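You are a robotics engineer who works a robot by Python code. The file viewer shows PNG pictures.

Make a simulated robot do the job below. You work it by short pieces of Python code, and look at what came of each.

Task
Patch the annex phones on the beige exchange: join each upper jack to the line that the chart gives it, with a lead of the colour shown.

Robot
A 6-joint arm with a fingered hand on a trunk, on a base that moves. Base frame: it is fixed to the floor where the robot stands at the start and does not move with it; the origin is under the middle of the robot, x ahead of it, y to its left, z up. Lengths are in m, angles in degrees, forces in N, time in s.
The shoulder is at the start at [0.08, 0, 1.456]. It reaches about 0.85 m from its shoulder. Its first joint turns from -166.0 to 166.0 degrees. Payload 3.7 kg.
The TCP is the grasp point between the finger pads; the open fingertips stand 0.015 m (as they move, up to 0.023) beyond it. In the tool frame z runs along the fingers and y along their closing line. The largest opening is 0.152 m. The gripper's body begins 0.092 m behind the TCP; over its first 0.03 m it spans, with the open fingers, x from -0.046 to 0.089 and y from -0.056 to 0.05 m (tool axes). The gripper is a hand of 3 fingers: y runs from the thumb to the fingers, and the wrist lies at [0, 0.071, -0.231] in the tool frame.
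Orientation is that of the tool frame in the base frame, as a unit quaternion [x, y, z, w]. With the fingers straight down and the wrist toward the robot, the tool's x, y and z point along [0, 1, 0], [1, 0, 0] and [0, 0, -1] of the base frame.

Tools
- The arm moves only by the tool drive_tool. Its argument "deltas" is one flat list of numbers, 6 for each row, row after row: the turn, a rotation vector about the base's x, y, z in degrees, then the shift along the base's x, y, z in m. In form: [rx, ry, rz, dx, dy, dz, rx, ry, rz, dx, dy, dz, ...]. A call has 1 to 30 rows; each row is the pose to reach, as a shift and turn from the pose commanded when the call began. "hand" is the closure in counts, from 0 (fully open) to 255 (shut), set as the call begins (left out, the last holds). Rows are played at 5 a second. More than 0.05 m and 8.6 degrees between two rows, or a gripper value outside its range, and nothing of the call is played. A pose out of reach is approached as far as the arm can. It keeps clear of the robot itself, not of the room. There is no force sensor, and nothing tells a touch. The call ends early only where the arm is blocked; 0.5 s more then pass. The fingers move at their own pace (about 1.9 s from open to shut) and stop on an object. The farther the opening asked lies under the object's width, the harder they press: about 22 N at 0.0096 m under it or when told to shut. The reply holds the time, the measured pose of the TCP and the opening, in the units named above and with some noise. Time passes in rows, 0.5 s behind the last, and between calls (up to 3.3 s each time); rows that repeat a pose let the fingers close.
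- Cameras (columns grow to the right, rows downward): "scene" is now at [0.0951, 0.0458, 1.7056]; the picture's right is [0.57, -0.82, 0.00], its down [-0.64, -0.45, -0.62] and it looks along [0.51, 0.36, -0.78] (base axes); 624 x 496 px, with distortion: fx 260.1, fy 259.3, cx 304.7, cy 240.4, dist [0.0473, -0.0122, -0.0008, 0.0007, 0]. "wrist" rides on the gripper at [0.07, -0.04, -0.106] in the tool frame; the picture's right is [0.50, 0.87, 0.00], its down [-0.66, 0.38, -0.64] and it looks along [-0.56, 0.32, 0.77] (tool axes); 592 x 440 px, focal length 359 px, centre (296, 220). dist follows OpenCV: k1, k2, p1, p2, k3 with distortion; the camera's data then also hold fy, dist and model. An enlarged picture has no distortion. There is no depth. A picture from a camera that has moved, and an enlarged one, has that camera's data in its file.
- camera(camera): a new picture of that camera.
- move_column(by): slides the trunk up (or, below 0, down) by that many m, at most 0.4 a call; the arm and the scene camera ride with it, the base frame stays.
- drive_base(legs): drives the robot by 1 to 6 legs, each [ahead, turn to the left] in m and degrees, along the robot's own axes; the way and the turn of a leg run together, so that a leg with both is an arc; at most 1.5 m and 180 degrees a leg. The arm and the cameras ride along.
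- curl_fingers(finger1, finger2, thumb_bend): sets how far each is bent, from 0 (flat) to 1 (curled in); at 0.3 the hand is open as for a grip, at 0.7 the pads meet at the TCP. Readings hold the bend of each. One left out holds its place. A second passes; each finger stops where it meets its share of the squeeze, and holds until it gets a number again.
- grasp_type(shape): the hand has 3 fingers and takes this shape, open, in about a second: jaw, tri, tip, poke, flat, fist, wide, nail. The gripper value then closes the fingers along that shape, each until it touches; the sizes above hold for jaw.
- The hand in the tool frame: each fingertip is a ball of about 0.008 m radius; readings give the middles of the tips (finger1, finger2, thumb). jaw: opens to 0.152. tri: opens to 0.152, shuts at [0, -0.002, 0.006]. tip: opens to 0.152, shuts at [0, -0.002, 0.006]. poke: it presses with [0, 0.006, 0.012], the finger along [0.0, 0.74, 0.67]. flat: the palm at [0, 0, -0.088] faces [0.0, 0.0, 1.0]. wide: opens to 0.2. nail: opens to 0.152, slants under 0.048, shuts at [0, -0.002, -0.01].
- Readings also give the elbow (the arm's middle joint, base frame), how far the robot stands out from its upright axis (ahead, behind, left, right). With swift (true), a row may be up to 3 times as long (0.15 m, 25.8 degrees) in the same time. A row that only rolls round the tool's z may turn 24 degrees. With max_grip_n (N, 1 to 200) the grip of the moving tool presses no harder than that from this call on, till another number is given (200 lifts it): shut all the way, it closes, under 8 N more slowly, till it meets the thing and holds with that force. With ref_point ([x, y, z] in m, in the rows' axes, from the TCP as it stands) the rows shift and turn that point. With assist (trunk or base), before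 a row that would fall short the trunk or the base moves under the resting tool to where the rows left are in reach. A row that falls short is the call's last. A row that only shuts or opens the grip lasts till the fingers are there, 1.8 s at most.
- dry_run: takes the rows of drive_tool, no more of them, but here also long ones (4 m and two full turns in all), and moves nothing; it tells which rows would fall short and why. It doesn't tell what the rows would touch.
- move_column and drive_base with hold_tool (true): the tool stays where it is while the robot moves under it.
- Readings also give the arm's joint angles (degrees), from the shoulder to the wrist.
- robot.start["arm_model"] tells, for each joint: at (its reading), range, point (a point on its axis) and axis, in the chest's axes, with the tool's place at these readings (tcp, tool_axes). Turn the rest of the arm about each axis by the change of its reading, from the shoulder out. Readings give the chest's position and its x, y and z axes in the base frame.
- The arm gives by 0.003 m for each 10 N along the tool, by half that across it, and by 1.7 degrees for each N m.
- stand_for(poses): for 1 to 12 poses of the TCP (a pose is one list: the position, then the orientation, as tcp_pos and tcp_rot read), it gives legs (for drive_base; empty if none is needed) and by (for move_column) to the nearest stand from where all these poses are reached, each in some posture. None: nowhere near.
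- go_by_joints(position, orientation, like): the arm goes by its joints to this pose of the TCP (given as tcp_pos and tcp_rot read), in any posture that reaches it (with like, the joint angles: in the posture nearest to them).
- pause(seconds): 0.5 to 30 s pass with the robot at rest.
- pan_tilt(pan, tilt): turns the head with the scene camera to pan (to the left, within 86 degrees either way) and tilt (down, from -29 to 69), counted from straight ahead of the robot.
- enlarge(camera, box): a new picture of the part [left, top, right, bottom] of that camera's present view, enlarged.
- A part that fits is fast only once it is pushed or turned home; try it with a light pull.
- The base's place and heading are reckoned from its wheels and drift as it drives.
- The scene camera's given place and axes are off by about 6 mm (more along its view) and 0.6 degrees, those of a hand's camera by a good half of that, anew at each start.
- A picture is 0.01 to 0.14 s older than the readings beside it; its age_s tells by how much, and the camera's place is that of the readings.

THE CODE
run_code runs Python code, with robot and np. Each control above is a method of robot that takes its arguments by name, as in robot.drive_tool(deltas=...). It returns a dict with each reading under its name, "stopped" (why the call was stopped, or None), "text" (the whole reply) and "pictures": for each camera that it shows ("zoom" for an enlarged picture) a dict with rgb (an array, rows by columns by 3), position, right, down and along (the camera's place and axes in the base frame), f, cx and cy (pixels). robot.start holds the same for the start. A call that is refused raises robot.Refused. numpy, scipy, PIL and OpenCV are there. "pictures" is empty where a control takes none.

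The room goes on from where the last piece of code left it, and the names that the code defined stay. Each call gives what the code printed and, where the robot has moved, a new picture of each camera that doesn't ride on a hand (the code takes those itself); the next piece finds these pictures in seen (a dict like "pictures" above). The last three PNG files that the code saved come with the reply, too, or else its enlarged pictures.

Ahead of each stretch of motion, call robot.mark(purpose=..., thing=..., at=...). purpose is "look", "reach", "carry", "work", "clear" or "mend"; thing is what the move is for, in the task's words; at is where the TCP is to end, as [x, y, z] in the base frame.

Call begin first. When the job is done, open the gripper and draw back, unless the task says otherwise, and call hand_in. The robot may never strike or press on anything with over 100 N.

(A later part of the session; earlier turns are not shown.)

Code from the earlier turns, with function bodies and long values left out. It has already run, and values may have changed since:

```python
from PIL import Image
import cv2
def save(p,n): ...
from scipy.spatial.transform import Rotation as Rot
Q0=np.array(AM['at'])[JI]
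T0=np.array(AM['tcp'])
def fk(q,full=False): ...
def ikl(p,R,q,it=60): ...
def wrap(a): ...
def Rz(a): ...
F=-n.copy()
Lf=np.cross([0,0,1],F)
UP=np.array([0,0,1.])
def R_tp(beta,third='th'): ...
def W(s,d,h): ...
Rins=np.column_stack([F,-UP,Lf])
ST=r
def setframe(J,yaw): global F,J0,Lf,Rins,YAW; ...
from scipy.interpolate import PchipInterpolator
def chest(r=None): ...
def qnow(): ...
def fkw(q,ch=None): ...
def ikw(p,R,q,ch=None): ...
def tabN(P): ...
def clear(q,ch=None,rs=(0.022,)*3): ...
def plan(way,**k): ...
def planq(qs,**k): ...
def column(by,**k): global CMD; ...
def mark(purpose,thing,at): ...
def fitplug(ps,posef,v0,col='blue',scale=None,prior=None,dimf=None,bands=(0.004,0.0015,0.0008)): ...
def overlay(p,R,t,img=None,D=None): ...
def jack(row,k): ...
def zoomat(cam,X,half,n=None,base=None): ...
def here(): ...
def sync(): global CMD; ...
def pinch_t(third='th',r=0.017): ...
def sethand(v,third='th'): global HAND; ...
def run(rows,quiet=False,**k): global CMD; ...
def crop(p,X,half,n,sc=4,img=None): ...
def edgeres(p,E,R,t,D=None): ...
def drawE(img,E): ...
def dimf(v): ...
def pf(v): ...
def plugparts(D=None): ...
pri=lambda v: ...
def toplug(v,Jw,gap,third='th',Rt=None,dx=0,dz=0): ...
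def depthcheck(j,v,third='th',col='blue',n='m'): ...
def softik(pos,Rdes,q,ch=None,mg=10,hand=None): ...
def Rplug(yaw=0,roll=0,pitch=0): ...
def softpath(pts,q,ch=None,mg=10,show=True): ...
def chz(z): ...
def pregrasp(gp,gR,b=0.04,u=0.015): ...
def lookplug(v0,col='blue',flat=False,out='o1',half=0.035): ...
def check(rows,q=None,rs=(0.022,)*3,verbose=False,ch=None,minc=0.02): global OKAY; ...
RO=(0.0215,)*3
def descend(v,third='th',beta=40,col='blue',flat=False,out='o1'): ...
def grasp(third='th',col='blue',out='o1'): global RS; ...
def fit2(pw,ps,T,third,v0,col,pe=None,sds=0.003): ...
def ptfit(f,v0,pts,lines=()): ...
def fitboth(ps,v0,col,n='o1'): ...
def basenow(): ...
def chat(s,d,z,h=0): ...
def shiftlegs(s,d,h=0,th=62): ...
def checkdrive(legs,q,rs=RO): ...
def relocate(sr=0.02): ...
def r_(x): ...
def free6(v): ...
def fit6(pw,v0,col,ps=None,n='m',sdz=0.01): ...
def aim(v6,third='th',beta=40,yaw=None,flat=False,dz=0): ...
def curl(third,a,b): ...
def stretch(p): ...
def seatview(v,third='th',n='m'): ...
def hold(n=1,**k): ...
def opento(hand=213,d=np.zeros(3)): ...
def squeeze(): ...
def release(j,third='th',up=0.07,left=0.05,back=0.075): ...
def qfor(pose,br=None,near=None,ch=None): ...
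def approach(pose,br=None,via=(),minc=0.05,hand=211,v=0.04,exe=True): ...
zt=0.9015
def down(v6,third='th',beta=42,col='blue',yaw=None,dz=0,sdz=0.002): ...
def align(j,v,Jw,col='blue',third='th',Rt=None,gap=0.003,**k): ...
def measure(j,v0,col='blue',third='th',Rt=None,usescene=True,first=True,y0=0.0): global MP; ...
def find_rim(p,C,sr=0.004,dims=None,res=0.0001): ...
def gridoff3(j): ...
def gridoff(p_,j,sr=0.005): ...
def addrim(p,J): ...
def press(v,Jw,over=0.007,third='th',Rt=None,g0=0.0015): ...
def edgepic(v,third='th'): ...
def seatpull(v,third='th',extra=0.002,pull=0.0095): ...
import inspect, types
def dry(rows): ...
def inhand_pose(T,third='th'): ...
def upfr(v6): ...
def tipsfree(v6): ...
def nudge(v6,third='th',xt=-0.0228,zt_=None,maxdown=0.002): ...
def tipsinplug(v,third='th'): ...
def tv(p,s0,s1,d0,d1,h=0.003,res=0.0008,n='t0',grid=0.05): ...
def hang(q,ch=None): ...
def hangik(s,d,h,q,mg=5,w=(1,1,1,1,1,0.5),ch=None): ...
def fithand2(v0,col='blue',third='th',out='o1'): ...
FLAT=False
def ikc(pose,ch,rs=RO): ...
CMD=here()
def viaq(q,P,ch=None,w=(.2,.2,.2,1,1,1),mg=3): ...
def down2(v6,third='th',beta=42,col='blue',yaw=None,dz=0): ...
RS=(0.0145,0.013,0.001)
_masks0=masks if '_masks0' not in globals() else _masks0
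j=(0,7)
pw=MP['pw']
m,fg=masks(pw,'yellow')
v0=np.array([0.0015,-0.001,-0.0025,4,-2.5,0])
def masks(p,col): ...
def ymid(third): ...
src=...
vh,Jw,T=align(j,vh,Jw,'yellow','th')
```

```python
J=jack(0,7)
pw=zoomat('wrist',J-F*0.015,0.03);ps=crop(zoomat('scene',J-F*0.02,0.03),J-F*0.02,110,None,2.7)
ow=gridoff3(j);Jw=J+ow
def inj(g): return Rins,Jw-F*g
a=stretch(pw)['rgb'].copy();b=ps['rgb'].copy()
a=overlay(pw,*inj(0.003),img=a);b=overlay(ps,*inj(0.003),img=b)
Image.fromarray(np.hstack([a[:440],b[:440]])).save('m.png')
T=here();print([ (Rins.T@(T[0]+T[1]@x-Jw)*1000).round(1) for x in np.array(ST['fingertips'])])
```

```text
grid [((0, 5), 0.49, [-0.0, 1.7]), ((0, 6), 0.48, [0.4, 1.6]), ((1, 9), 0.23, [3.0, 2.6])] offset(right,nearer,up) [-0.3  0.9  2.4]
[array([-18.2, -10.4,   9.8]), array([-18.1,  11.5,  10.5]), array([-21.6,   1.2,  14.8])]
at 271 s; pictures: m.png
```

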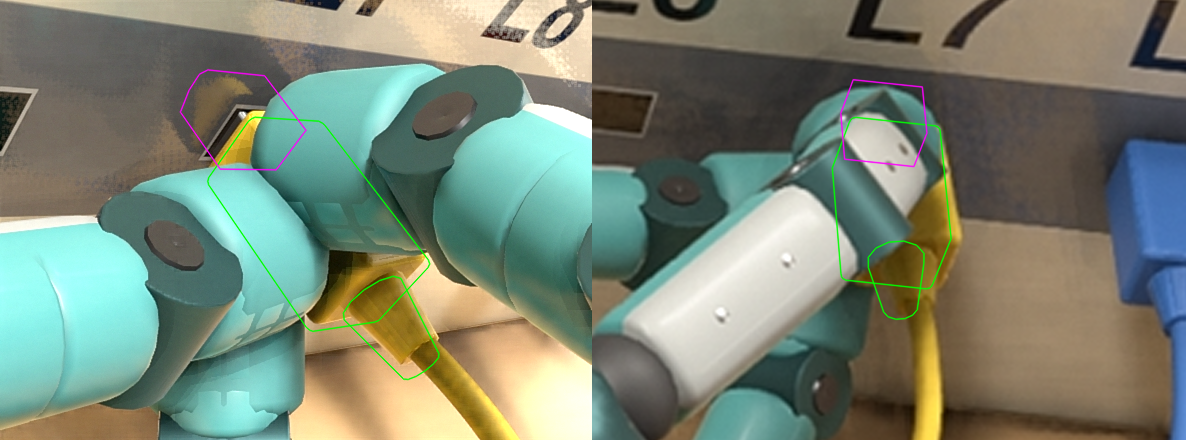

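```python
mark('mend','yellow plug in jack L7',CMD[0]-F*0.008-Lf*0.008)
run([(CMD[0]-F*0.0035+Lf*0.001,CMD[1])],quiet=True)
curl('th',0.64,0.69)
pw=zoomat('wrist',J-F*0.015,0.03);ps=crop(zoomat('scene',J-F*0.02,0.03),J-F*0.02,110,None,2.7)
ow=gridoff3(j);Jw=J+ow
a=overlay(pw,*inj(0.003),img=stretch(pw)['rgb'].copy());b=overlay(ps,*inj(0.003))
Image.fromarray(np.hstack([a[:440],b[:440]])).save('m.png')
T=here();print([ (Rins.T@(T[0]+T[1]@x-Jw)*1000).round(1) for x in np.array(ST['fingertips'])])
```

```text
t 272.5 stop None tcp(s,d,h) [258.8  20.3  62.9] err(s,d,h) [0.8 0.9 0.3] rot err [-0.19  0.03 -0.08] q [ 12.2  24.2  66.7  80.8 -16.    9.5] chest z 1.3005 w 0.0107 r [19.7 20.2  9.7] bend [0.65, 0.64, 0.69]
[[0.0168, 0.0102, 0.0059], [-0.0178, 0.0096, 0.0056], [0.0, -0.0097, 0.0062]]
grid [((0, 5), 0.43, [-0.5, -0.0]), ((0, 6), 0.45, [0.3, 0.0]), ((1, 9), 0.23, [3.7, 1.8])] offset(right,nearer,up) [-0.9  1.7  1.4]
[array([-19.3, -15.7,   5. ]), array([-20.3,  18.9,   5.9]), array([-7.8,  1.4, 21. ])]
at 272 s; pictures: scene, m.png
```

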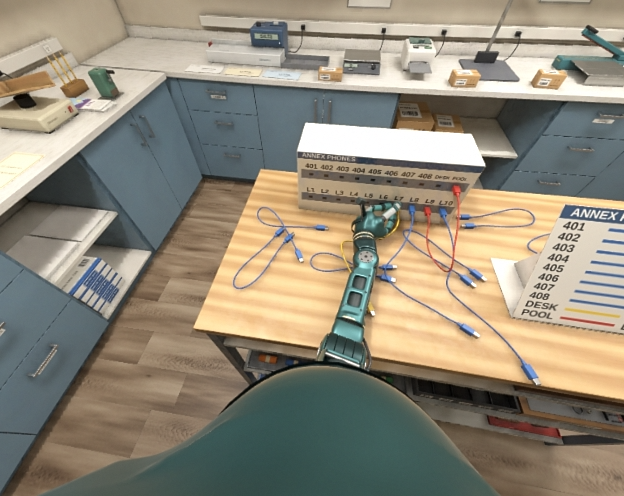

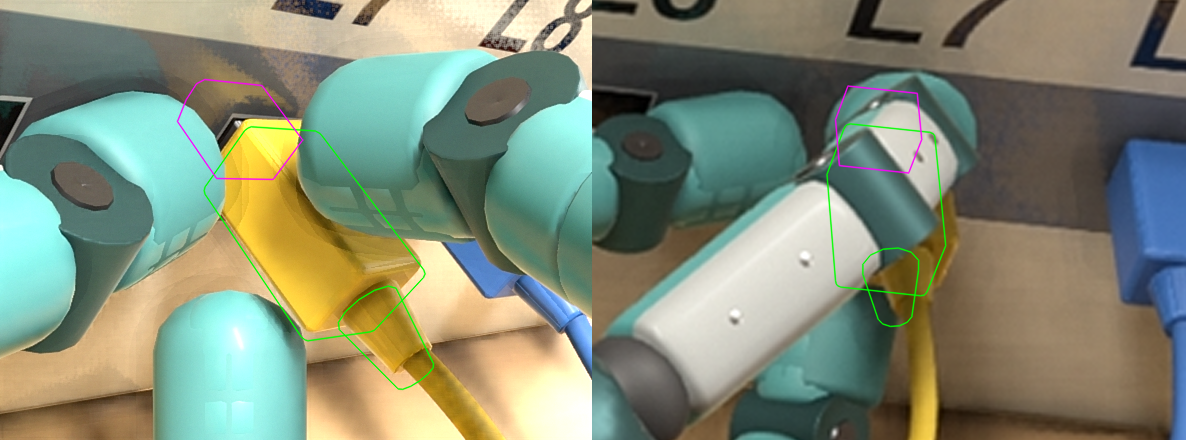

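```python
def injf(Jw):
    def f(v): # right,gap,up ; roll(F), yaw(UP), pitch(left)
        R=Rot.from_rotvec(np.radians(v[3]*F+v[4]*UP+v[5]*Lf)).as_matrix()@Rins;return R,Jw-Lf*v[0]-F*v[1]+UP*v[2]
    return f
psn=zoomat('scene',J-F*0.02,0.03);os_=gridoff(psn,j);print(os_,ow)
ps=crop(psn,J-F*0.02,110,None,2.7)
best=[]
for r0 in (-30,-15,0,15,30):
    v,e=fitplug([pw],injf(Jw),np.array([0,0.003,0,r0,0,0]),'yellow',[1e-3]*3+[2]*3,prior=lambda v:np.array([v[0]/0.001,v[2]/0.001])*2)
    print(r0,(v[:3]*1000).round(1),v[3:].round(1),round(e,3));best.append((e,v))
v=min(best,key=lambda x:x[0])[1]
a=overlay(pw,*injf(Jw)(v),img=stretch(pw)['rgb'].copy());b=overlay(ps,*injf(J+(os_ if os_ is not None else 0))(v))
Image.fromarray(np.hstack([a[:440],b[:440]])).save('m.png');save(stretch(zoomat('wrist',J-F*0.002,0.012)),'o1.png')
```

```text
[ 0.     -0.0001  0.0001] [-0.0018  0.0007  0.0014]
-30 [ 0.6  0.5 -0.3] [ 3.2  5.8 -2.3] 0.3
-15 [ 0.6  0.5 -0.3] [ 3.1  5.8 -2.3] 0.3
0 [ 0.6  0.5 -0.3] [ 3.1  5.8 -2.3] 0.3
15 [ 0.6  0.5 -0.3] [ 3.1  5.8 -2.3] 0.3
30 [ 0.6  0.5 -0.3] [ 3.1  5.8 -2.3] 0.3
at 272 s; pictures: m.png, o1.png
```

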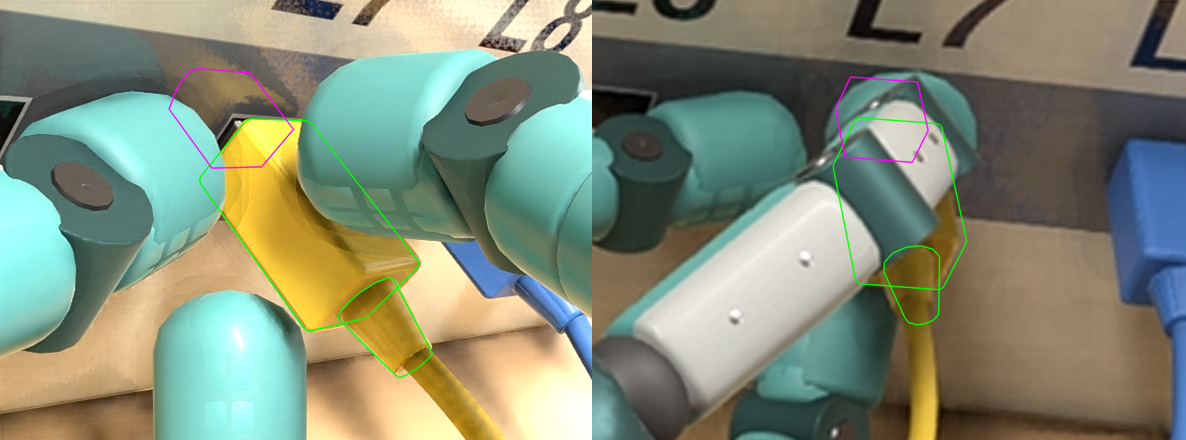

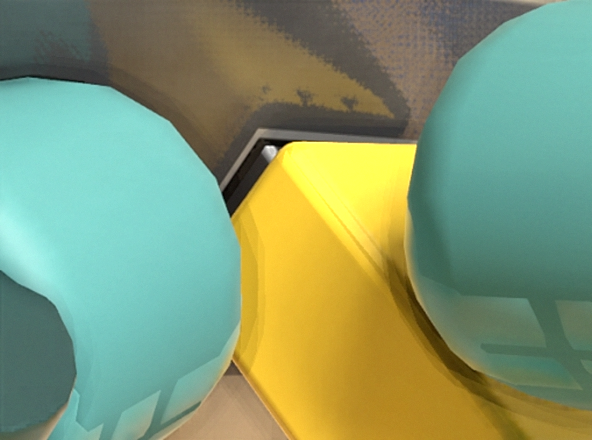

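```python
sync()
T=here();tp=np.array([Rins.T@(T[0]+T[1]@x-Jw) for x in np.array(ST['fingertips'])]);m_=tp[:2].mean(0)
d=np.array([-0.0258,0.001,-0.0017])-m_;print((d*1000).round(1))
run(plan([(CMD[0]+Rins@d,CMD[1])],v=0.005,ramp=1),quiet=True)
squeeze()
vh=fithand2(np.array([0.001,ymid('th'),0,-2,0,0]),'yellow','th')
ow=gridoff3(j);Jw=J+ow;T=here();R_,t_=inhand_pose(T,'th')(vh)
print('front-jack',((tabN(t_)-tabN(Jw))*1000).round(1),'rot(F,up,left)',(np.array([F,UP,Lf])@Rot.from_matrix(R_@Rins.T).as_rotvec(degrees=True)).round(1),'lag',((tabN(T[0])-tabN(CMD[0]))*1000).round(1))
```

```text
sync [-0.5  0.7 -0. ] [-0.2   0.09 -0.11]
[-6.  -0.6 -7.1]
t 275.1 stop None tcp(s,d,h) [263.8  24.5  63.5] err(s,d,h) [-0.8 -1.7  0.3] rot err [-0.16 -0.1   0.21] q [ 13.4  23.2  68.6  78.4 -17.6  12. ] chest z 1.3005 w 0.0055 r [12.6 15.3  4.3] bend [0.68, 0.67, 0.71]
[[0.0112, 0.0057, 0.0062], [-0.0135, 0.0073, 0.0054], [-0.0007, -0.0042, 0.0035]]
in hand [ 2.7  2.1 -1.1] [-0.2 -4.  -0.2] rms 0.30
tips in plug frame [[-21.4, -13.2, 5.9], [-24.8, 11.3, 5.2], [-17.9, -1.0, 15.2]]
grid [((0, 6), 0.49, [0.3, 0.5]), ((1, 9), 0.22, [2.2, 1.7])] offset(right,nearer,up) [-0.4  1.1  1.4]
front-jack [ 2.1 -0.6 -1.1] rot(F,up,left) [ 0.4  4.1 -2.1] lag [-0.3 -1.4  0.7]
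at 275 s; pictures: scene, o1.png
```

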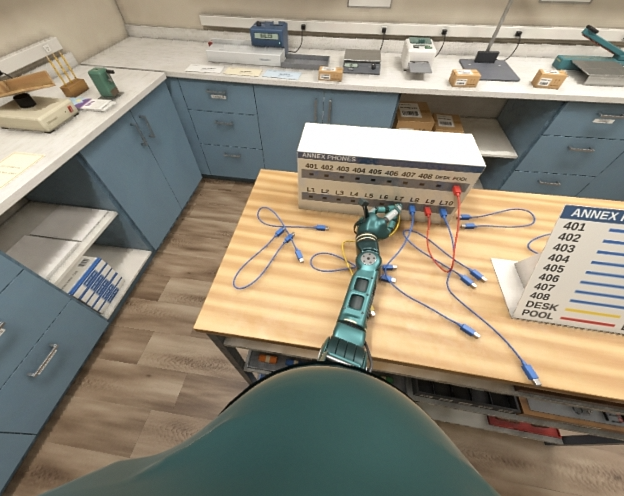

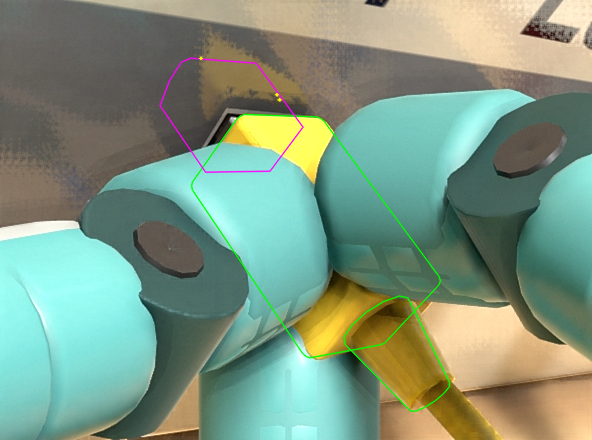

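```python
mark('work','plug into jack L7',CMD[0]+F*0.008)
Rr=Rz(-4);P0=Jw+Rr@(CMD[0]-Jw)+UP*0.0005;R0=Rr@CMD[1]
rows=[(P0+F*x,R0) for x in (0.0005,0.003,0.0055,0.0075,0.0085)];check(rows,rs=(0.013,0.015,0.004));run(rows)
vh=np.array([0.001,0.001,0,0,-2,0]);seatview(vh,'th')
```

```text
BAD [] rows 5 ikerr 0.1508 margin -20 (4, 4) maxstep 117 q_end [  15.   72.   24.   -3. -135.   -6.] {'table': (0.031, 'fing', 0)}
t 276.6 stop None tcp(s,d,h) [261.1  21.8  63.5] err(s,d,h) [-1.8  4.9 -0.2] rot err [-0.04 -0.05  0.33] q [ 10.7  25.   65.3  78.7 -10.9  11.6] chest z 1.2997 w 0.0065 r [12.1 15.3  2.3] bend [0.68, 0.67, 0.74]
body front (if unslipped) depth -0.9 lag [-1.3  3.8  1.2] tips [[0.0104, 0.0062, 0.0053], [-0.0135, 0.0073, 0.0054], [-0.0008, -0.0022, 0.0022]]
at 277 s; pictures: scene, m.png
```

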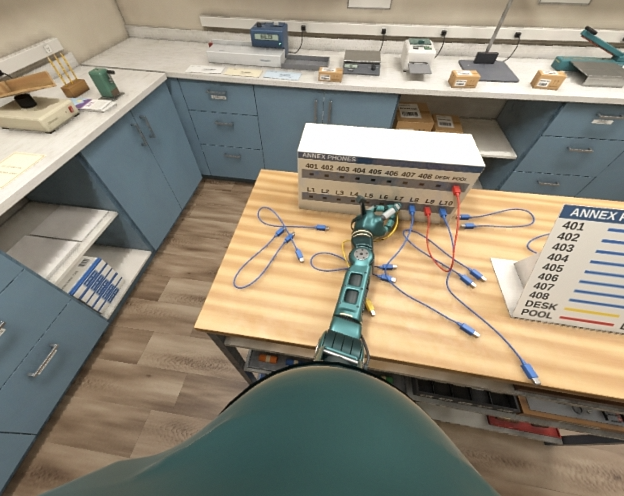

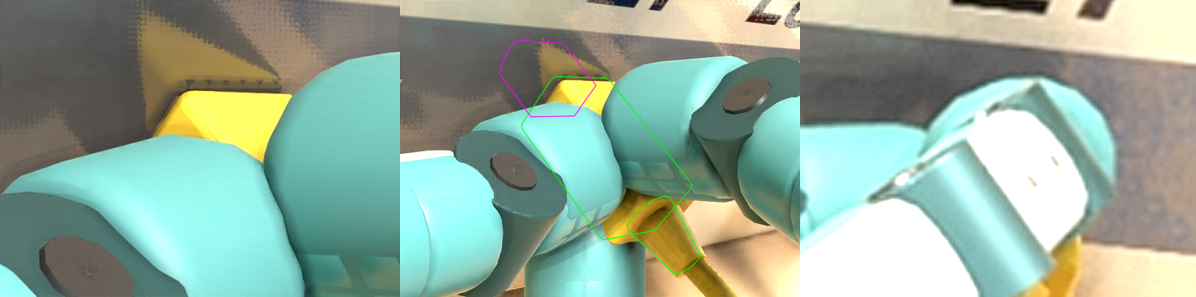

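```python
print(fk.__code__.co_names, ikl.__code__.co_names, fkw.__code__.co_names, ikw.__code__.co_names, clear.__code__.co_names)
used=set()
for k,v in list(globals().items()):
    if isinstance(v,types.FunctionType) and v.__globals__ is globals():
        def walk(c):
            import dis
            for i in dis.get_instructions(c):
                if i.opname=='LOAD_GLOBAL': used.add(i.argval)
            for x in c.co_consts:
                if isinstance(x,types.CodeType): walk(x)
        walk(v.__code__)
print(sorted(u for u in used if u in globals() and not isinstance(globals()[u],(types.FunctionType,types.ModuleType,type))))
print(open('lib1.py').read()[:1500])
```

```text
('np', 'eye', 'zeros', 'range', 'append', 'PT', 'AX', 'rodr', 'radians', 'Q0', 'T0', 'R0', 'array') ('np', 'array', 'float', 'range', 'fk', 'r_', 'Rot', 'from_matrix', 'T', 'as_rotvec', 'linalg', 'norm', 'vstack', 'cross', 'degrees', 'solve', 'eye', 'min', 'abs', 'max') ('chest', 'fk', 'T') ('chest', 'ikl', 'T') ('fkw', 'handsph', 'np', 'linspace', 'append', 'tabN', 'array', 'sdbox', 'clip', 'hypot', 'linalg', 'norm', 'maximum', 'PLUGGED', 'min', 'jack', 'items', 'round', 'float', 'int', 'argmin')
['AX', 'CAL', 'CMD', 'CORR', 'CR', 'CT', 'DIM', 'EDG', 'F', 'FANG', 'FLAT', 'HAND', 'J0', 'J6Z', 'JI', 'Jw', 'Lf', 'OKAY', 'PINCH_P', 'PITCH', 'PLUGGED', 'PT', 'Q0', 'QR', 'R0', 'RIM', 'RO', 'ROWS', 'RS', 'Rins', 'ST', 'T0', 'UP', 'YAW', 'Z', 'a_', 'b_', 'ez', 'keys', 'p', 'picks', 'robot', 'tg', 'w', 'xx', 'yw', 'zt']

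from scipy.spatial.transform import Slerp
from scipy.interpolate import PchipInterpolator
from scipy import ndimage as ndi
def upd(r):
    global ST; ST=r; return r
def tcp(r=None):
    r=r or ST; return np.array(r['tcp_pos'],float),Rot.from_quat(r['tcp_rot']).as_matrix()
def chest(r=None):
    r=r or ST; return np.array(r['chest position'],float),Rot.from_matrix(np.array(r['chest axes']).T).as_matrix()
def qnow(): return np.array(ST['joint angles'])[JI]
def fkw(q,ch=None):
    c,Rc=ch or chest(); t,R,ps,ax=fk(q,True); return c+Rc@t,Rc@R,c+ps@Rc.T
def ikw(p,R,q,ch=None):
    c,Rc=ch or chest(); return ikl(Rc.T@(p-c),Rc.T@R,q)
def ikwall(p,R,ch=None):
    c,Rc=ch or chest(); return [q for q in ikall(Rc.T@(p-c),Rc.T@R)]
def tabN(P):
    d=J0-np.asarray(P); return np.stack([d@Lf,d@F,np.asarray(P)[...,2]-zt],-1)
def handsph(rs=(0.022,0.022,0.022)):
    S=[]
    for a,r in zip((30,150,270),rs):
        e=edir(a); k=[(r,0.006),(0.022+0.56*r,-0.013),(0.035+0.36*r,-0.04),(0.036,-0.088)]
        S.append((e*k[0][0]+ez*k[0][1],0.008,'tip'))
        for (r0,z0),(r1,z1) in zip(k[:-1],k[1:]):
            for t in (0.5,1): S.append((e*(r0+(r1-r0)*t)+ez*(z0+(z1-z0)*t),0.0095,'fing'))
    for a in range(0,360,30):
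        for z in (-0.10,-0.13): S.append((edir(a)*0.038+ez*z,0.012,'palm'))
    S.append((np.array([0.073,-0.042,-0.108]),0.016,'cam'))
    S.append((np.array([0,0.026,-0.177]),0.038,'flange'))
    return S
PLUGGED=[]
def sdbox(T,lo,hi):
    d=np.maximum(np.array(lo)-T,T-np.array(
at 277 s; pictures: none, as the robot has not moved
```

```python
am=robot.start['arm_model'];R0=Rot.from_matrix(np.array(am['tool_axes']).T).as_matrix()
print(T0,am['tcp'],Q0)
p_,R_,_=fkw(qnow());T=here();print((p_-T[0])*1000,np.degrees(Rot.from_matrix(R_@T[1].T).as_rotvec()))
import copy
_KEEP={k:copy.deepcopy(globals()[k]) for k in ('AX','CR','CT','EDG','FANG','J6Z','JI','PINCH_P','PT','Q0','QR','R0','RIM','RO','T0','UP','ez','DIM')}
def guard():
    for k,v in _KEEP.items():
        if repr(globals()[k])!=repr(v): print('restored',k);globals()[k]=copy.deepcopy(v)
check([CMD],rs=RS)
```

```text
[ 0.3463  0.4895 -0.3354] [0.3463, 0.4895, -0.3354] [ -55.47   68.71   25.95   35.81 -115.17   65.13]
[-1.1965 -0.0467 -1.1297] [0.0854 0.0117 0.0285]
OK [] rows 1 ikerr 0.0000 margin 61 (0, 2) maxstep 3 q_end [ 11.  26.  63.  82. -10.   9.] {'table': (0.012, 'fing', 0), 'exch': (0.002, 'fing', 0), 'plugs': (0.033, 'tip', 0)}
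at 277 s; pictures: none, as the robot has not moved
```

```python
seatpull(vh,'th',extra=0.0015,pull=0.0085)
```

```text
lags [-1.3  3.8  1.2] [-2.   5.3  0.8] [-0.  -2.6  1.1] [[0.0104, 0.0062, 0.0053], [-0.0129, 0.0067, 0.0047], [-0.0003, -0.0017, 0.0028]]
at 278 s; pictures: scene, m.png
```

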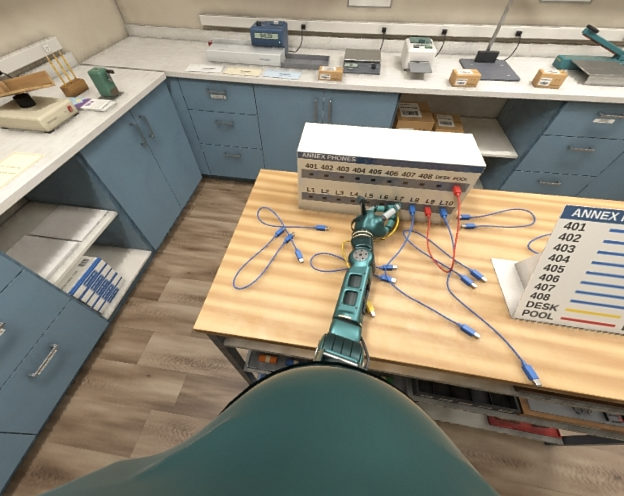

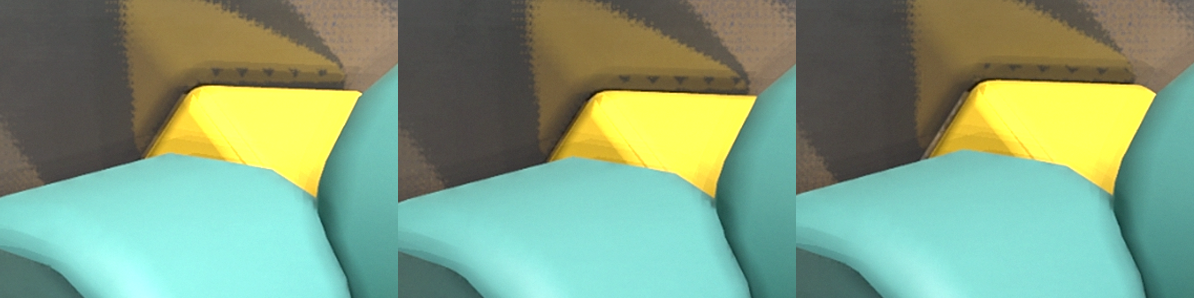

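```python
run([(CMD[0]+F*0.0035,CMD[1])],quiet=True)
release(j,'th',up=0.09,left=0.09,back=0.075);sync()
z=zoomat('scene',W(0.2,0.2,0.0),0.2,'z0');tv(z,-0.05,0.5,-0.06,0.44)
zz=zoomat('scene',jack(0,8)-F*0.015,0.05,'z1')
```

```text
t 280.4 stop None tcp(s,d,h) [263.1  20.3  65.6] err(s,d,h) [ 0.2 -0.1  1.9] rot err [-0.05 -0.05  0.17] q [ 10.8  24.8  66.2  75.9 -11.   14.5] chest z 1.2998 w 0.0075 r [20.9 21.   3.2] bend [0.64, 0.64, 0.73]
[[0.0181, 0.0105, 0.0047], [-0.0182, 0.0104, 0.0048], [0.0001, -0.0032, 0.0029]]
OK [] rows 8 ikerr 0.0000 margin 42 (7, 2) maxstep 23 q_end [ -1.  12. 105.  -4. -29.  94.] {'table': (0.009, 'fing', 0), 'exch': (0.009, 'fing', 0), 'plugs': (-0.002, 'tip', 0)}
t 282.4 stop None tcp(s,d,h) [173.2  95.3 151.8] err(s,d,h) [ 0.3 -0.1 -1.9] rot err [-0.03  0.02 -0.  ] q [ -1.4  12.  105.2  -3.5 -29.   93.6] chest z 1.2999 w 0.0113 r [19.6 20.4 11.3] bend [0.64, 0.64, 0.69]
sync [ 0.2  0.1 -0.6] [ 0.04 -0.    0.08]
at 282 s; pictures: scene, z0.png, t0.png, z1.png
```

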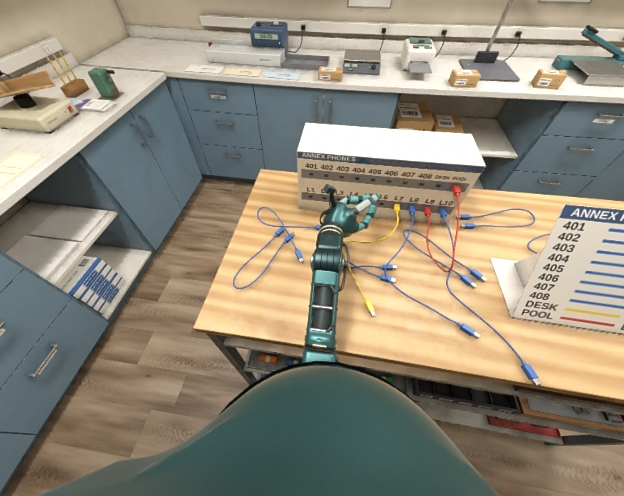

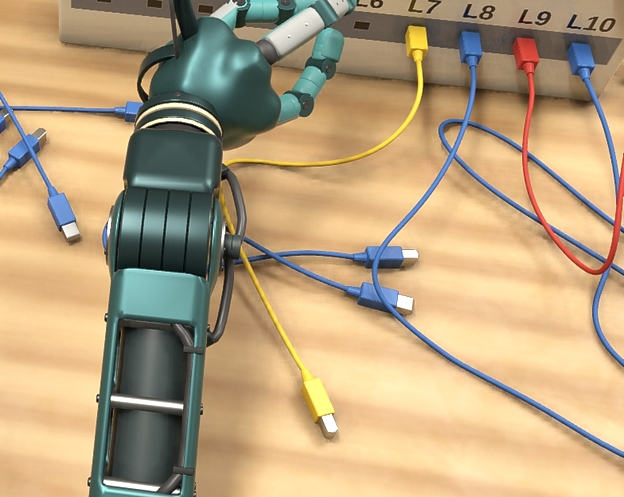

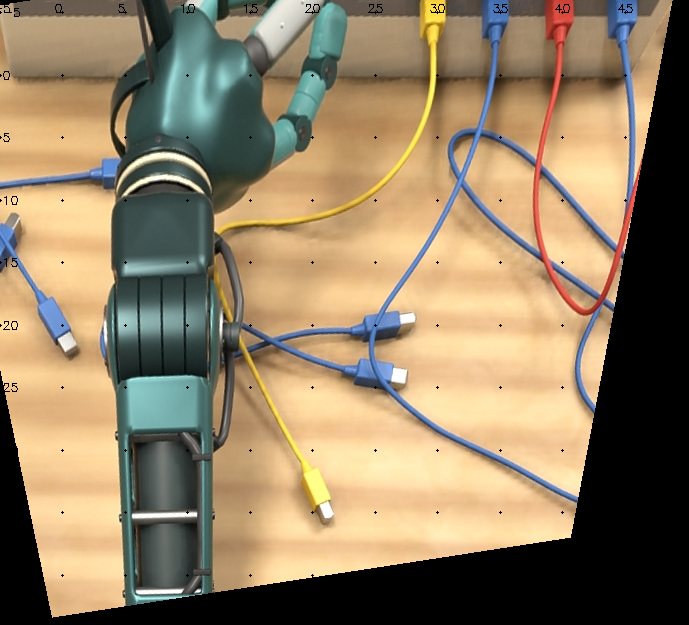

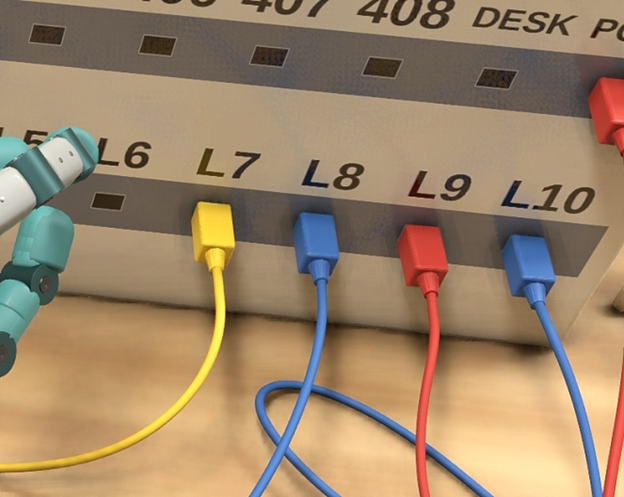

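```python
guard()
z=zoomat('scene',W(0.203,0.33,0.0),0.03,'z0')
vs=fitboth([z],np.r_[W(0.203,0.33,0)[:2],YAW-156],'yellow')
v6=np.r_[vs[0][:2],zt+0.0075,vs[0][2],0,0]
print(qnow())
for third in ('th','f1','f2'):
  for b in (42,50):
    for z_ in (1.30,1.38):
      ch=chz(z_);g=aim(v6,third,b);vv=np.array([0,0,0,40-b,0,0.])
      print(third,b,z_,'grasp',ikc(g,ch),'U9',ikc(toplug(vv,jack(1,9),-0.02,third),ch))
```

```text
edge [201.2 334.1] yaw -157.8 rms 0.205
flat [202.1 334.1] yaw -156.0 rms 0.389
[ -1.4  12.  105.2  -3.5 -29.   93.6]
th 42 1.3 grasp [] U9 [[21, 31, 72, 55, -23, 37], [21, 31, 72, -125, 23, -143]]
th 42 1.38 grasp [] U9 [[21, 32, 53, 104, -19, -14], [21, 32, 53, -76, 19, 166]]
th 50 1.3 grasp [] U9 [[16, 33, 70, 28, -14, 63], [17, 33, 70, -152, 14, -117]]
th 50 1.38 grasp [] U9 [[17, 34, 50, 134, -9, -45], [16, 34, 50, -46, 9, 135]]
f1 42 1.3 grasp [] U9 [[10, 43, 64, -46, -73, 18]]
f1 42 1.38 grasp [[0, 28, 70, -42, -104, -165]] U9 [[10, 42, 47, -51, -62, 32]]
f1 50 1.3 grasp [] U9 [[7, 49, 52, -51, -77, 30]]
f1 50 1.38 grasp [[1, 24, 82, -39, -103, -166]] U9 [[7, 53, 25, -58, -63, 49]]
f2 42 1.3 grasp [] U9 [[10, 47, 28, -134, -72, -20]]
f2 42 1.38 grasp [] U9 []
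f2 50 1.3 grasp [] U9 []
f2 50 1.38 grasp [] U9 []
at 282 s; pictures: z0.png, o1.png
```

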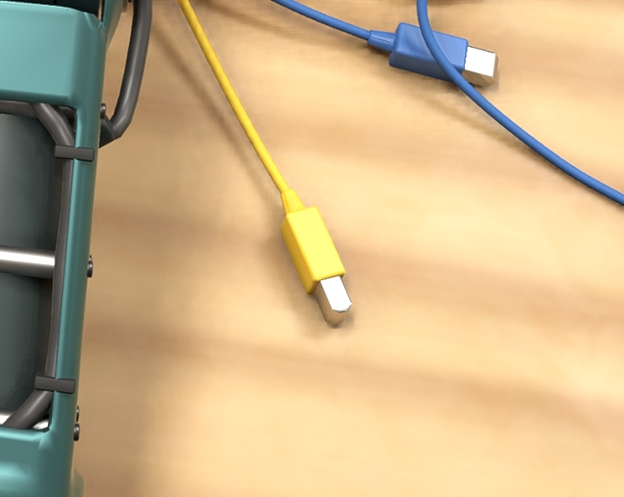

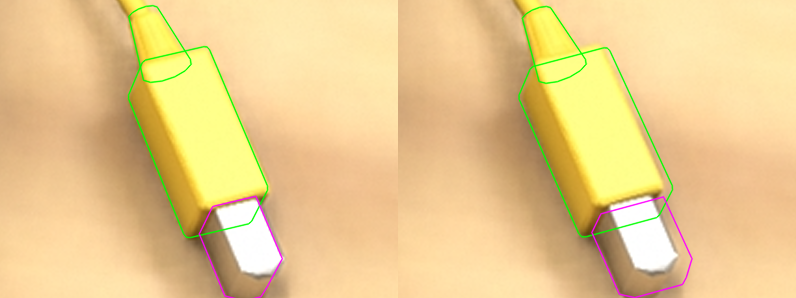

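```python
third='f1'
for z_ in (1.36,1.39,1.42):
    ch=chz(z_);g=aim(v6,third,42);qg,e=ikw(*g,np.array([0,28,70,-42,-104,-165.]),ch);pg=pregrasp(*g,0.01,0.025);qp,e2=ikw(*pg,qg,ch)
    u9=toplug(np.array([0,0,-0.001,2,0,0.]),jack(1,9),-0.02,third);qu,e3=ikw(*u9,np.array([10,42,47,-51,-62,32.]),ch)
    print(z_,qg.round(0),qp.round(0),qu.round(0),round(e+e2+e3,4));print('  ',clear(qg,ch,RO),clear(qu,ch,(0.001,0.014,0.014)))
ch=chz(1.39);g=aim(v6,third,42);qp,_=ikw(*pregrasp(*g,0.01,0.025),np.array([0,28,70,-42,-104,-165.]),ch);q0=qnow()
for t in np.linspace(0,1,9):
    q=q0+(qp-q0)*t;print(tabN(fkw(q,ch)[0]).round(3),{k:v for k,v in clear(q,ch,RO).items() if v[0]<0.12})
```

```text
1.36 [  -0.   29.   74.  -43. -107. -168.] [  -1.   31.   78.  -44. -111. -172.] [ 11.  39.  58. -46. -63.  22.] 0.0
   {'table': (-0.0, 'tip'), 'exch': (0.172, 'wrist'), 'chart': (0.291, 'cam'), 'plugs': (0.181, 'palm')} {'table': (0.063, 'cam'), 'exch': (-0.0, 'fing'), 'chart': (0.225, 'fing'), 'plugs': (0.022, 'cam')}
1.39 [  -0.   28.   68.  -42. -102. -164.] [  -1.   30.   72.  -43. -106. -167.] [ 11.  40.  50. -49. -58.  28.] 0.0
   {'table': (-0.0, 'tip'), 'exch': (0.172, 'wrist'), 'chart': (0.291, 'cam'), 'plugs': (0.181, 'palm')} {'table': (0.063, 'cam'), 'exch': (-0.0, 'fing'), 'chart': (0.225, 'fing'), 'plugs': (0.022, 'cam')}
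1.42 [  -0.   29.   61.  -41.  -97. -159.] [  -1.   30.   66.  -41. -102. -163.] [ 11.  42.  40. -53. -52.  36.] 0.0
   {'table': (-0.0, 'tip'), 'exch': (0.172, 'wrist'), 'chart': (0.291, 'cam'), 'plugs': (0.181, 'palm')} {'table': (0.063, 'cam'), 'exch': (-0.0, 'fing'), 'chart': (0.225, 'fing'), 'plugs': (0.022, 'cam')}
[0.174 0.096 0.243] {'exch': (0.071, 'tip')}
[0.17  0.079 0.252] {'exch': (0.055, 'tip')}
[0.144 0.055 0.237] {'exch': (0.034, 'tip')}
[0.112 0.039 0.189] {'table': (0.101, 'cam'), 'exch': (0.023, 'tip')}
[0.094 0.051 0.116] {'table': (0.058, 'cam'), 'exch': (0.029, 'tip')}
[0.099 0.098 0.046] {'table': (0.024, 'tip'), 'exch': (0.071, 'fing')}
[0.124 0.174 0.005] {'table': (-0.013, 'tip')}
[0.16  0.256 0.008] {'table': (-0.011, 'tip')}
[0.196 0.321 0.052] {'table': (0.031, 'tip')}
at 282 s; pictures: none, as the robot has not moved
```

```python
def blendpath(qe,pts,q0=None,ch=None,ts=None):
    q0=ikw(*CMD,qnow())[0] if q0 is None else q0;ts=ts or [(i+1)/(len(pts)+1) for i in range(len(pts))]
    return [viaq(q0+(qe-q0)*t,W(*P),ch) for t,P in zip(ts,pts)]+[qe]
g=aim(v6,third,42);mark('reach','free end of the yellow lead',g[0])
column(1.40-chest()[0][2]);sync()
qp,e=ikw(*pregrasp(*g,0.008,0.022),np.array([0,28,70,-42,-104,-165.]));print(qp,e)
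Q=blendpath(qp,[(0.165,0.13,0.25),(0.15,0.17,0.22),(0.15,0.22,0.17),(0.175,0.28,0.11)])
print(np.round(Q))
rows=planq(Q,v=0.04,w=8.3,ramp=2);check(rows,rs=RO,minc=0.06);print(dry(rows))
```

```text
t 284.2 stop None tcp(s,d,h) [173.1  96.7 252.7] err(s,d,h) [-0.   1.2 -2.4] rot err [-0.06  0.03  0.07] q [ -1.4  11.9 105.   -3.4 -28.8  93.5] chest z 1.4019 w 0.0113 r [19.6 20.4 11.3] bend [0.64, 0.64, 0.69]
sync [-0.4  0.1 -1.7] [-0.1   0.01  0.07]
[  -0.5635   29.5713   69.7132  -41.927  -104.1465 -165.2443] 3.066576730795835e-07
[[  -1.    5.  110.  -12.  -44.   42.]
 [   3.   -2.  121.  -19.  -59.  -10.]
 [   6.   -4.  130.  -27.  -74.  -62.]
 [   4.    3.  128.  -35.  -90. -114.]
 [  -1.   30.   70.  -42. -104. -165.]]
BAD ['table'] rows 39 ikerr 0.0000 margin 7 (38, 5) maxstep 9 q_end [  -1.   30.   70.  -42. -104. -165.] {'table': (0.021, 'tip', 35), 'exch': (0.074, 'tip', 0)}
DRY would fall short: row 24, 25, 26, 27, 28, 29, 30 (row 24: joint 6 at its end (1 is at the shoulder); short by 0.009 m and 160.0 degrees; another posture of the arm reaches the last pose; with assist the robot looks for a place from which the rows are in reach)
fingertips at the last pose, as now bent (base frame): [[0.62, 0.445, 0.982], [0.648, 0.463, 0.988], [0.645, 0.436, 0.988]]
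False
at 284 s; pictures: scene
```

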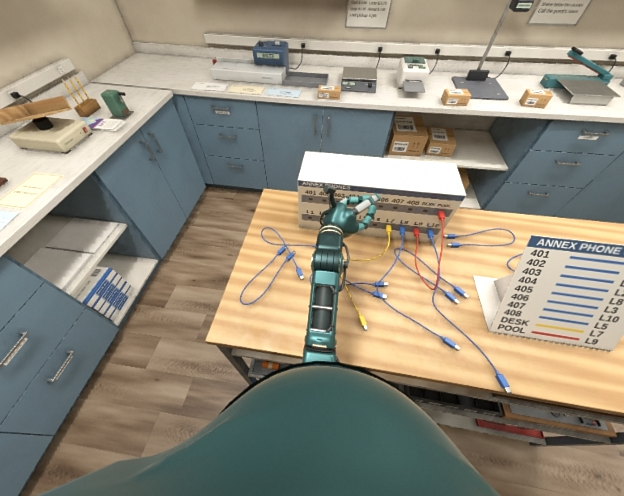

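```python
def densepath(qe,pts,n=16,q0=None,ch=None,qmid=(),w=(.2,.2,.2,1,1,1)):
    q0=ikw(*CMD,qnow())[0] if q0 is None else q0
    P=np.array([fkw(q0,ch)[0]]+[W(*x) for x in pts]+[fkw(qe,ch)[0]]);sp=PchipInterpolator(np.linspace(0,1,len(P)),P)
    qs=np.array([q0]+list(qmid)+[qe]);sq=PchipInterpolator(np.linspace(0,1,len(qs)),qs)
    return [viaq(sq(t),sp(t),ch,w) for t in np.linspace(0,1,n+1)[1:-1]]+[qe]
def runq(Q,rs,minc=0.02,maxrot=165,hand=None,exe=True,**k):
    # play a joint path in as few calls as the 30-row and half-turn limits allow
    global CMD
    k={**dict(v=0.04,w=8.2,ramp=2),**k};rows=planq(Q,**k);check(rows,rs=rs,minc=minc);ok=OKAY
    rot=lambda rr:max(Rot.from_matrix(R@CMD[1].T).magnitude() for _,R in rr)*180/np.pi
    two=len(rows)>30 or rot(rows)>maxrot
    if not exe: print('split' if two else 'single');return
    assert ok
    parts=[Q[:len(Q)//2],Q[len(Q)//2:]] if two else [Q]
    for P_ in parts:
        rows=planq(P_,**k);assert len(rows)<=30 and rot(rows)<175 and dry(rows)
        run(rows,quiet=P_ is not parts[-1],**({} if hand is None else {'hand':hand}))
    sync()
Q=densepath(qp,[(0.165,0.13,0.25),(0.155,0.17,0.22),(0.155,0.22,0.175),(0.175,0.28,0.115)])
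runq(Q,RO,minc=0.05,hand=211)
pz=zoomat('wrist',v6[:3],0.04,'w1');vs=fitboth([pz],vs[0],'yellow')
```

```text
OK [] rows 40 ikerr 0.0000 margin 7 (39, 5) maxstep 8 q_end [  -1.   30.   70.  -42. -104. -165.] {'table': (0.027, 'tip', 39), 'exch': (0.074, 'tip', 0)}
t 293.4 stop None tcp(s,d,h) [197.2 323.2  47.3] err(s,d,h) [ 0.8  0.6 -0.8] rot err [-0.18 -0.08 -0.19] q [  -0.3   29.4   70.   -42.1 -104.1 -165.5] chest z 1.4019 w 0.0258 r [22.2 21.  22.7] bend [0.63, 0.63, 0.63]
sync [ 0.7  1.8 -0.6] [-0.14  0.06 -0.12]
edge [199.8 335.2] yaw -156.9 rms 0.267
flat [199.9 336.2] yaw -155.9 rms 0.358
at 293 s; pictures: scene, w1.png, o1.png
```

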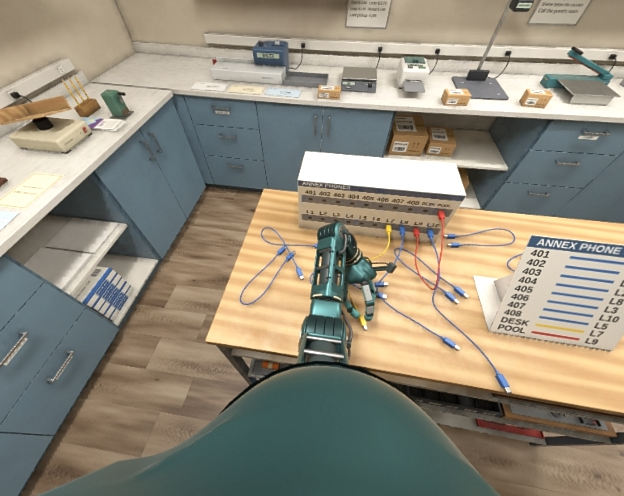

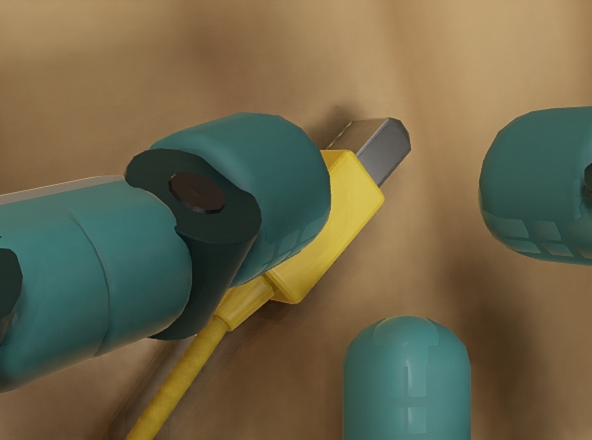

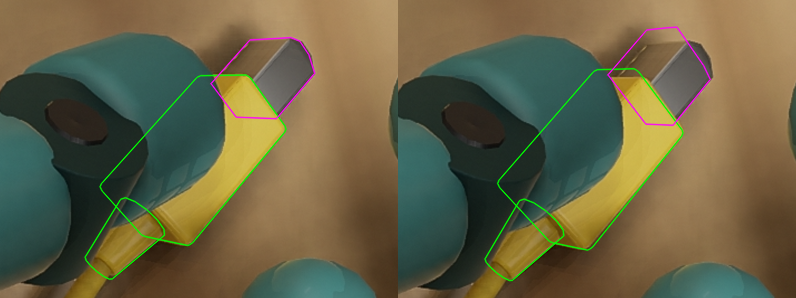

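```python
v6=np.r_[vs[0][:2],zt+0.0075,vs[0][2],0,0]
v6=down2(v6,third,42,'yellow')
```

```text
OK [] rows 4 ikerr 0.0000 margin 7 (0, 5) maxstep 2 q_end [  -1.   28.   67.  -41. -100. -163.] {'table': (-0.0, 'tip', 3)}
t 294.4 stop None tcp(s,d,h) [197.2 329.4  20.7] err(s,d,h) [0.  0.3 0.1] rot err [-0.18  0.07 -0.06] q [  -0.4   28.2   66.3  -41.5 -100.  -162.8] chest z 1.4019 w 0.0258 r [22.2 21.  21.6] bend [0.63, 0.63, 0.63]
centre [200.5 333.3   7.8] yaw -157.4 pitch 0.2 roll -0.3 rms 0.203
lowest body, nose mm 0.2 1.9
tips [[0.5, -0.8, 24.7], [-20.7, -19.2, 1.1], [-21.3, 18.4, 0.5]] h [np.float64(32.4), np.float64(9.1), np.float64(8.2)]
at 294 s; pictures: scene, m.png
```

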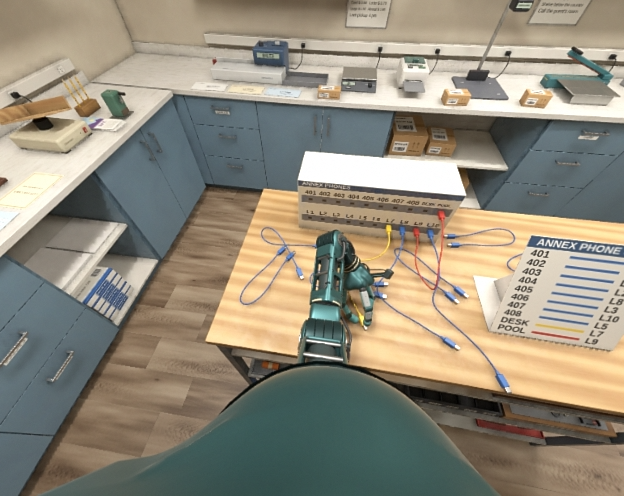

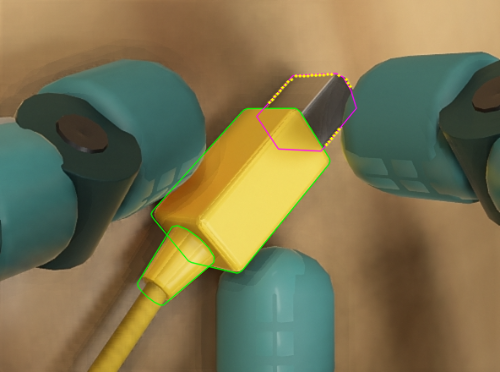

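```python
def settle(v6,third='th',xt=-0.023,maxdown=0.004):
    zt_=(0.0018 if FLAT else 0.0006)
    T=here();R_,t_=upfr(v6);tp=np.array([R_.T@(T[0]+T[1]@x-t_) for x in np.array(ST['fingertips'])]);idx=[i for i,k in enumerate(('f1','f2','th')) if k!=third]
    m=tp[idx].mean(0);d=np.array([xt-m[0],-m[1],np.clip(zt_-m[2]-0.0014,-maxdown,0.001)]);print('settle',(d*1000).round(1));dw=Rz(v6[3])@d
    if abs(d[1])>0.002: run([(CMD[0]+dw*np.array([1,1,0]),CMD[1])],quiet=True);dw=dw*np.array([0,0,1])
    run([(CMD[0]+dw,CMD[1])],quiet=True,hand=223);tipsfree(v6)
    squeeze()
settle(v6,third)
vh=fithand2(np.array([0,ymid(third),0,-2,0,0]),'yellow',third)
```

```text
settle [-2.   0.4 -1.6]
tips [[-17.4, -0.2, 16.0], [-24.5, -12.1, 2.3], [-24.0, 13.2, 2.7]] h [np.float64(23.8), np.float64(10.2), np.float64(10.4)]
t 296.5 stop None tcp(s,d,h) [198.1 325.5  20.4] err(s,d,h) [ 1.3 -1.6  1.4] rot err [-0.37  0.11 -0.1 ] q [  -0.5   28.7   65.1  -41.5  -99.5 -162.4] chest z 1.4019 w 0.0176 r [ 3.  12.9 13.7] bend [0.74, 0.68, 0.65]
[[0.0027, 0.0014, -0.0014], [-0.0111, 0.0066, 0.0037], [0.0001, -0.0137, 0.0045]]
in hand [1.2 1.1 2.6] [ 0.4 -1.1 -0.4] rms 0.24
tips in plug frame [[-21.1, -1.0, 13.8], [-22.9, -12.4, 3.2], [-23.0, 10.8, 2.5]]
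at 297 s; pictures: scene, o1.png
```

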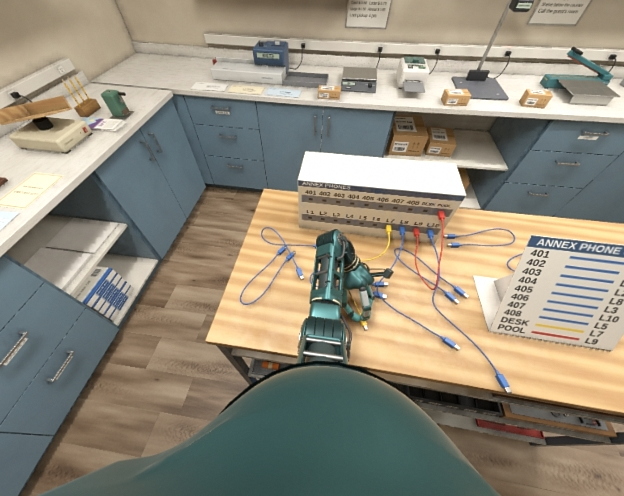

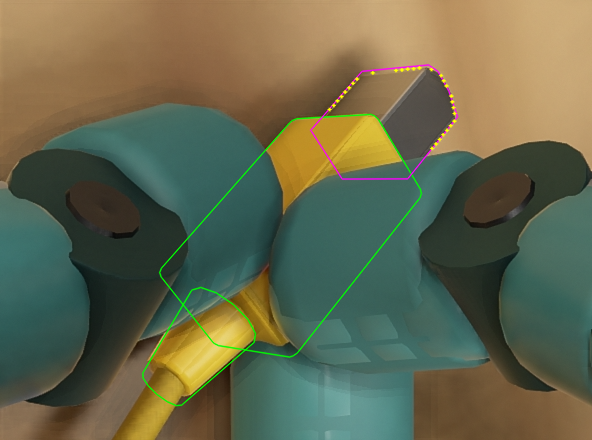

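```python
RS=(0.003,0.013,0.0137);sethand(vh,third);j=(1,9)
pre=toplug(vh,jack(*j),0.010,third);qe,e=ikw(*pre,np.array([10,42,47,-51,-62,32.]));print(qe.round(0),e)
Q=softpath([(0.205,0.335,0.05,-150,0),(0.215,0.31,0.15,-125,0),(0.23,0.26,0.25,-90,5),(0.26,0.2,0.31,-55,20),(0.305,0.14,0.29,-25,50),(0.35,0.08,0.21,-5,80)],qnow(),mg=4)+[qe]
runq(Q,RS,exe=False,v=0.035)
```

```text
[ 11.  34.  60. -47. -62.  25.] 4.601529183669001e-07
[205. 335.  50.] q [  -4.   30.   68.  -46. -103. -168.] dev 5 wrist [0.06 0.21 0.23]
[215. 310. 150.] q [  -4.   62.    6.  -49.  -99. -168.] dev 37 wrist [0.05 0.13 0.24]
[230. 260. 250.] q [  -5.   70.    6.  -63. -102. -168.] dev 66 wrist [0.03 0.1  0.32]
[260. 200. 310.] q [  -7.   69.    6.  -86.  -94. -168.] dev 93 wrist [0.02 0.1  0.31]
[305. 140. 290.] q [   6.   47.    6. -145.  -74. -168.] dev 97 wrist [0.13 0.21 0.11]
[350.  80. 210.] q [  15.   43.    6. -160.  -50. -168.] dev 74 wrist [0.2  0.25 0.08]
BAD ['plugs'] rows 63 ikerr 0.0000 margin -4 (14, 5) maxstep 15 q_end [ 11.  34.  60. -47. -62.  25.] {'table': (0.01, 'tip', 0), 'exch': (0.028, 'tip', 55), 'plugs': (0.01, 'tip', 50)}
split
at 297 s; pictures: none, as the robot has not moved
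```

```python
def showq(Q,ch=None):
    for q in Q:
        p_,R_,ps=fkw(q,ch);Rp=R_@HAND[1];x=Rp[:,0];print(q.round(0),'plug',tabN(p_+R_@HAND[0]).round(3),'yaw %.0f pitch %.0f'%(wrap(np.degrees(np.arctan2(x[1],x[0]))-YAW),-np.degrees(np.arcsin(x[2]))),'zup %.2f'%Rp[2,2],'wrist',tabN(ps[4]).round(2))
q0=qnow()
qm=[np.array([-2,30,95,-38,-108,-140.]),np.array([0,30,105,-35,-108,-85.]),np.array([5,35,95,-40,-95,-30.]),np.array([9,34,75,-45,-75,10.])]
Q=densepath(qe,[(0.21,0.30,0.13),(0.25,0.23,0.26),(0.30,0.15,0.29),(0.335,0.085,0.215)],qmid=qm,n=15)
showq(Q);runq(Q,RS,exe=False,v=0.035)
```

```text
[   2.   24.   86.  -41. -105. -158.] plug [0.205 0.339 0.037] yaw -166 pitch 16 zup 0.96 wrist [0.1  0.24 0.26]
[   5.   21.  104.  -40. -108. -151.] plug [0.207 0.324 0.07 ] yaw -176 pitch 34 zup 0.83 wrist [0.12 0.28 0.32]
[   8.   19.  118.  -39. -109. -141.] plug [0.211 0.305 0.106] yaw 171 pitch 52 zup 0.62 wrist [0.14 0.33 0.36]
[  11.   18.  130.  -37. -109. -126.] plug [0.219 0.278 0.153] yaw 137 pitch 69 zup 0.34 wrist [0.15 0.37 0.39]
[  13.   18.  136.  -36. -109. -105.] plug [0.233 0.244 0.206] yaw 70 pitch 66 zup 0.07 wrist [0.15 0.4  0.41]
[  14.   19.  136.  -35. -108.  -85.] plug [0.248 0.213 0.242] yaw 44 pitch 52 zup -0.05 wrist [0.16 0.39 0.41]
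[  14.   20.  132.  -36. -106.  -66.] plug [0.267 0.183 0.261] yaw 31 pitch 39 zup -0.09 wrist [0.16 0.37 0.41]
[  12.   21.  125.  -38. -101.  -47.] plug [0.287 0.153 0.276] yaw 21 pitch 27 zup -0.12 wrist [0.16 0.35 0.39]
[ 11.  22. 118. -40. -95. -30.] plug [0.306 0.127 0.284] yaw 13 pitch 17 zup -0.12 wrist [0.15 0.32 0.38]
[ 10.  23. 108. -42. -89. -14.] plug [0.321 0.103 0.272] yaw 7 pitch 9 zup -0.10 wrist [0.15 0.29 0.35]
[  9.  24.  96. -44. -82.   0.] plug [0.335 0.081 0.242] yaw 3 pitch 4 zup -0.08 wrist [0.15 0.26 0.31]
[  9.  26.  86. -45. -75.  10.] plug [0.345 0.063 0.214] yaw 1 pitch 2 zup -0.06 wrist [0.16 0.24 0.27]
[ 10.  29.  76. -46. -70.  17.] plug [0.354 0.047 0.192] yaw -0 pitch -0 zup -0.04 wrist [0.17 0.22 0.25]
[ 11.  31.  68. -47. -66.  22.] plug [0.361 0.034 0.172] yaw -1 pitch -1 zup -0.01 wrist [0.17 0.21 0.23]
[ 11.  34.  60. -47. -62.  25.] plug [0.367 0.023 0.152] yaw 0 pitch 0 zup 0.00 wrist [0.18 0.2  0.22]
OK [] rows 29 ikerr 0.0000 margin 6 (7, 4) maxstep 14 q_end [ 11.  34.  60. -47. -62.  25.] {'table': (0.006, 'tip', 0), 'exch': (0.029, 'fing', 28), 'plugs': (0.031, 'tip', 28)}
split
at 297 s; pictures: none, as the robot has not moved
```

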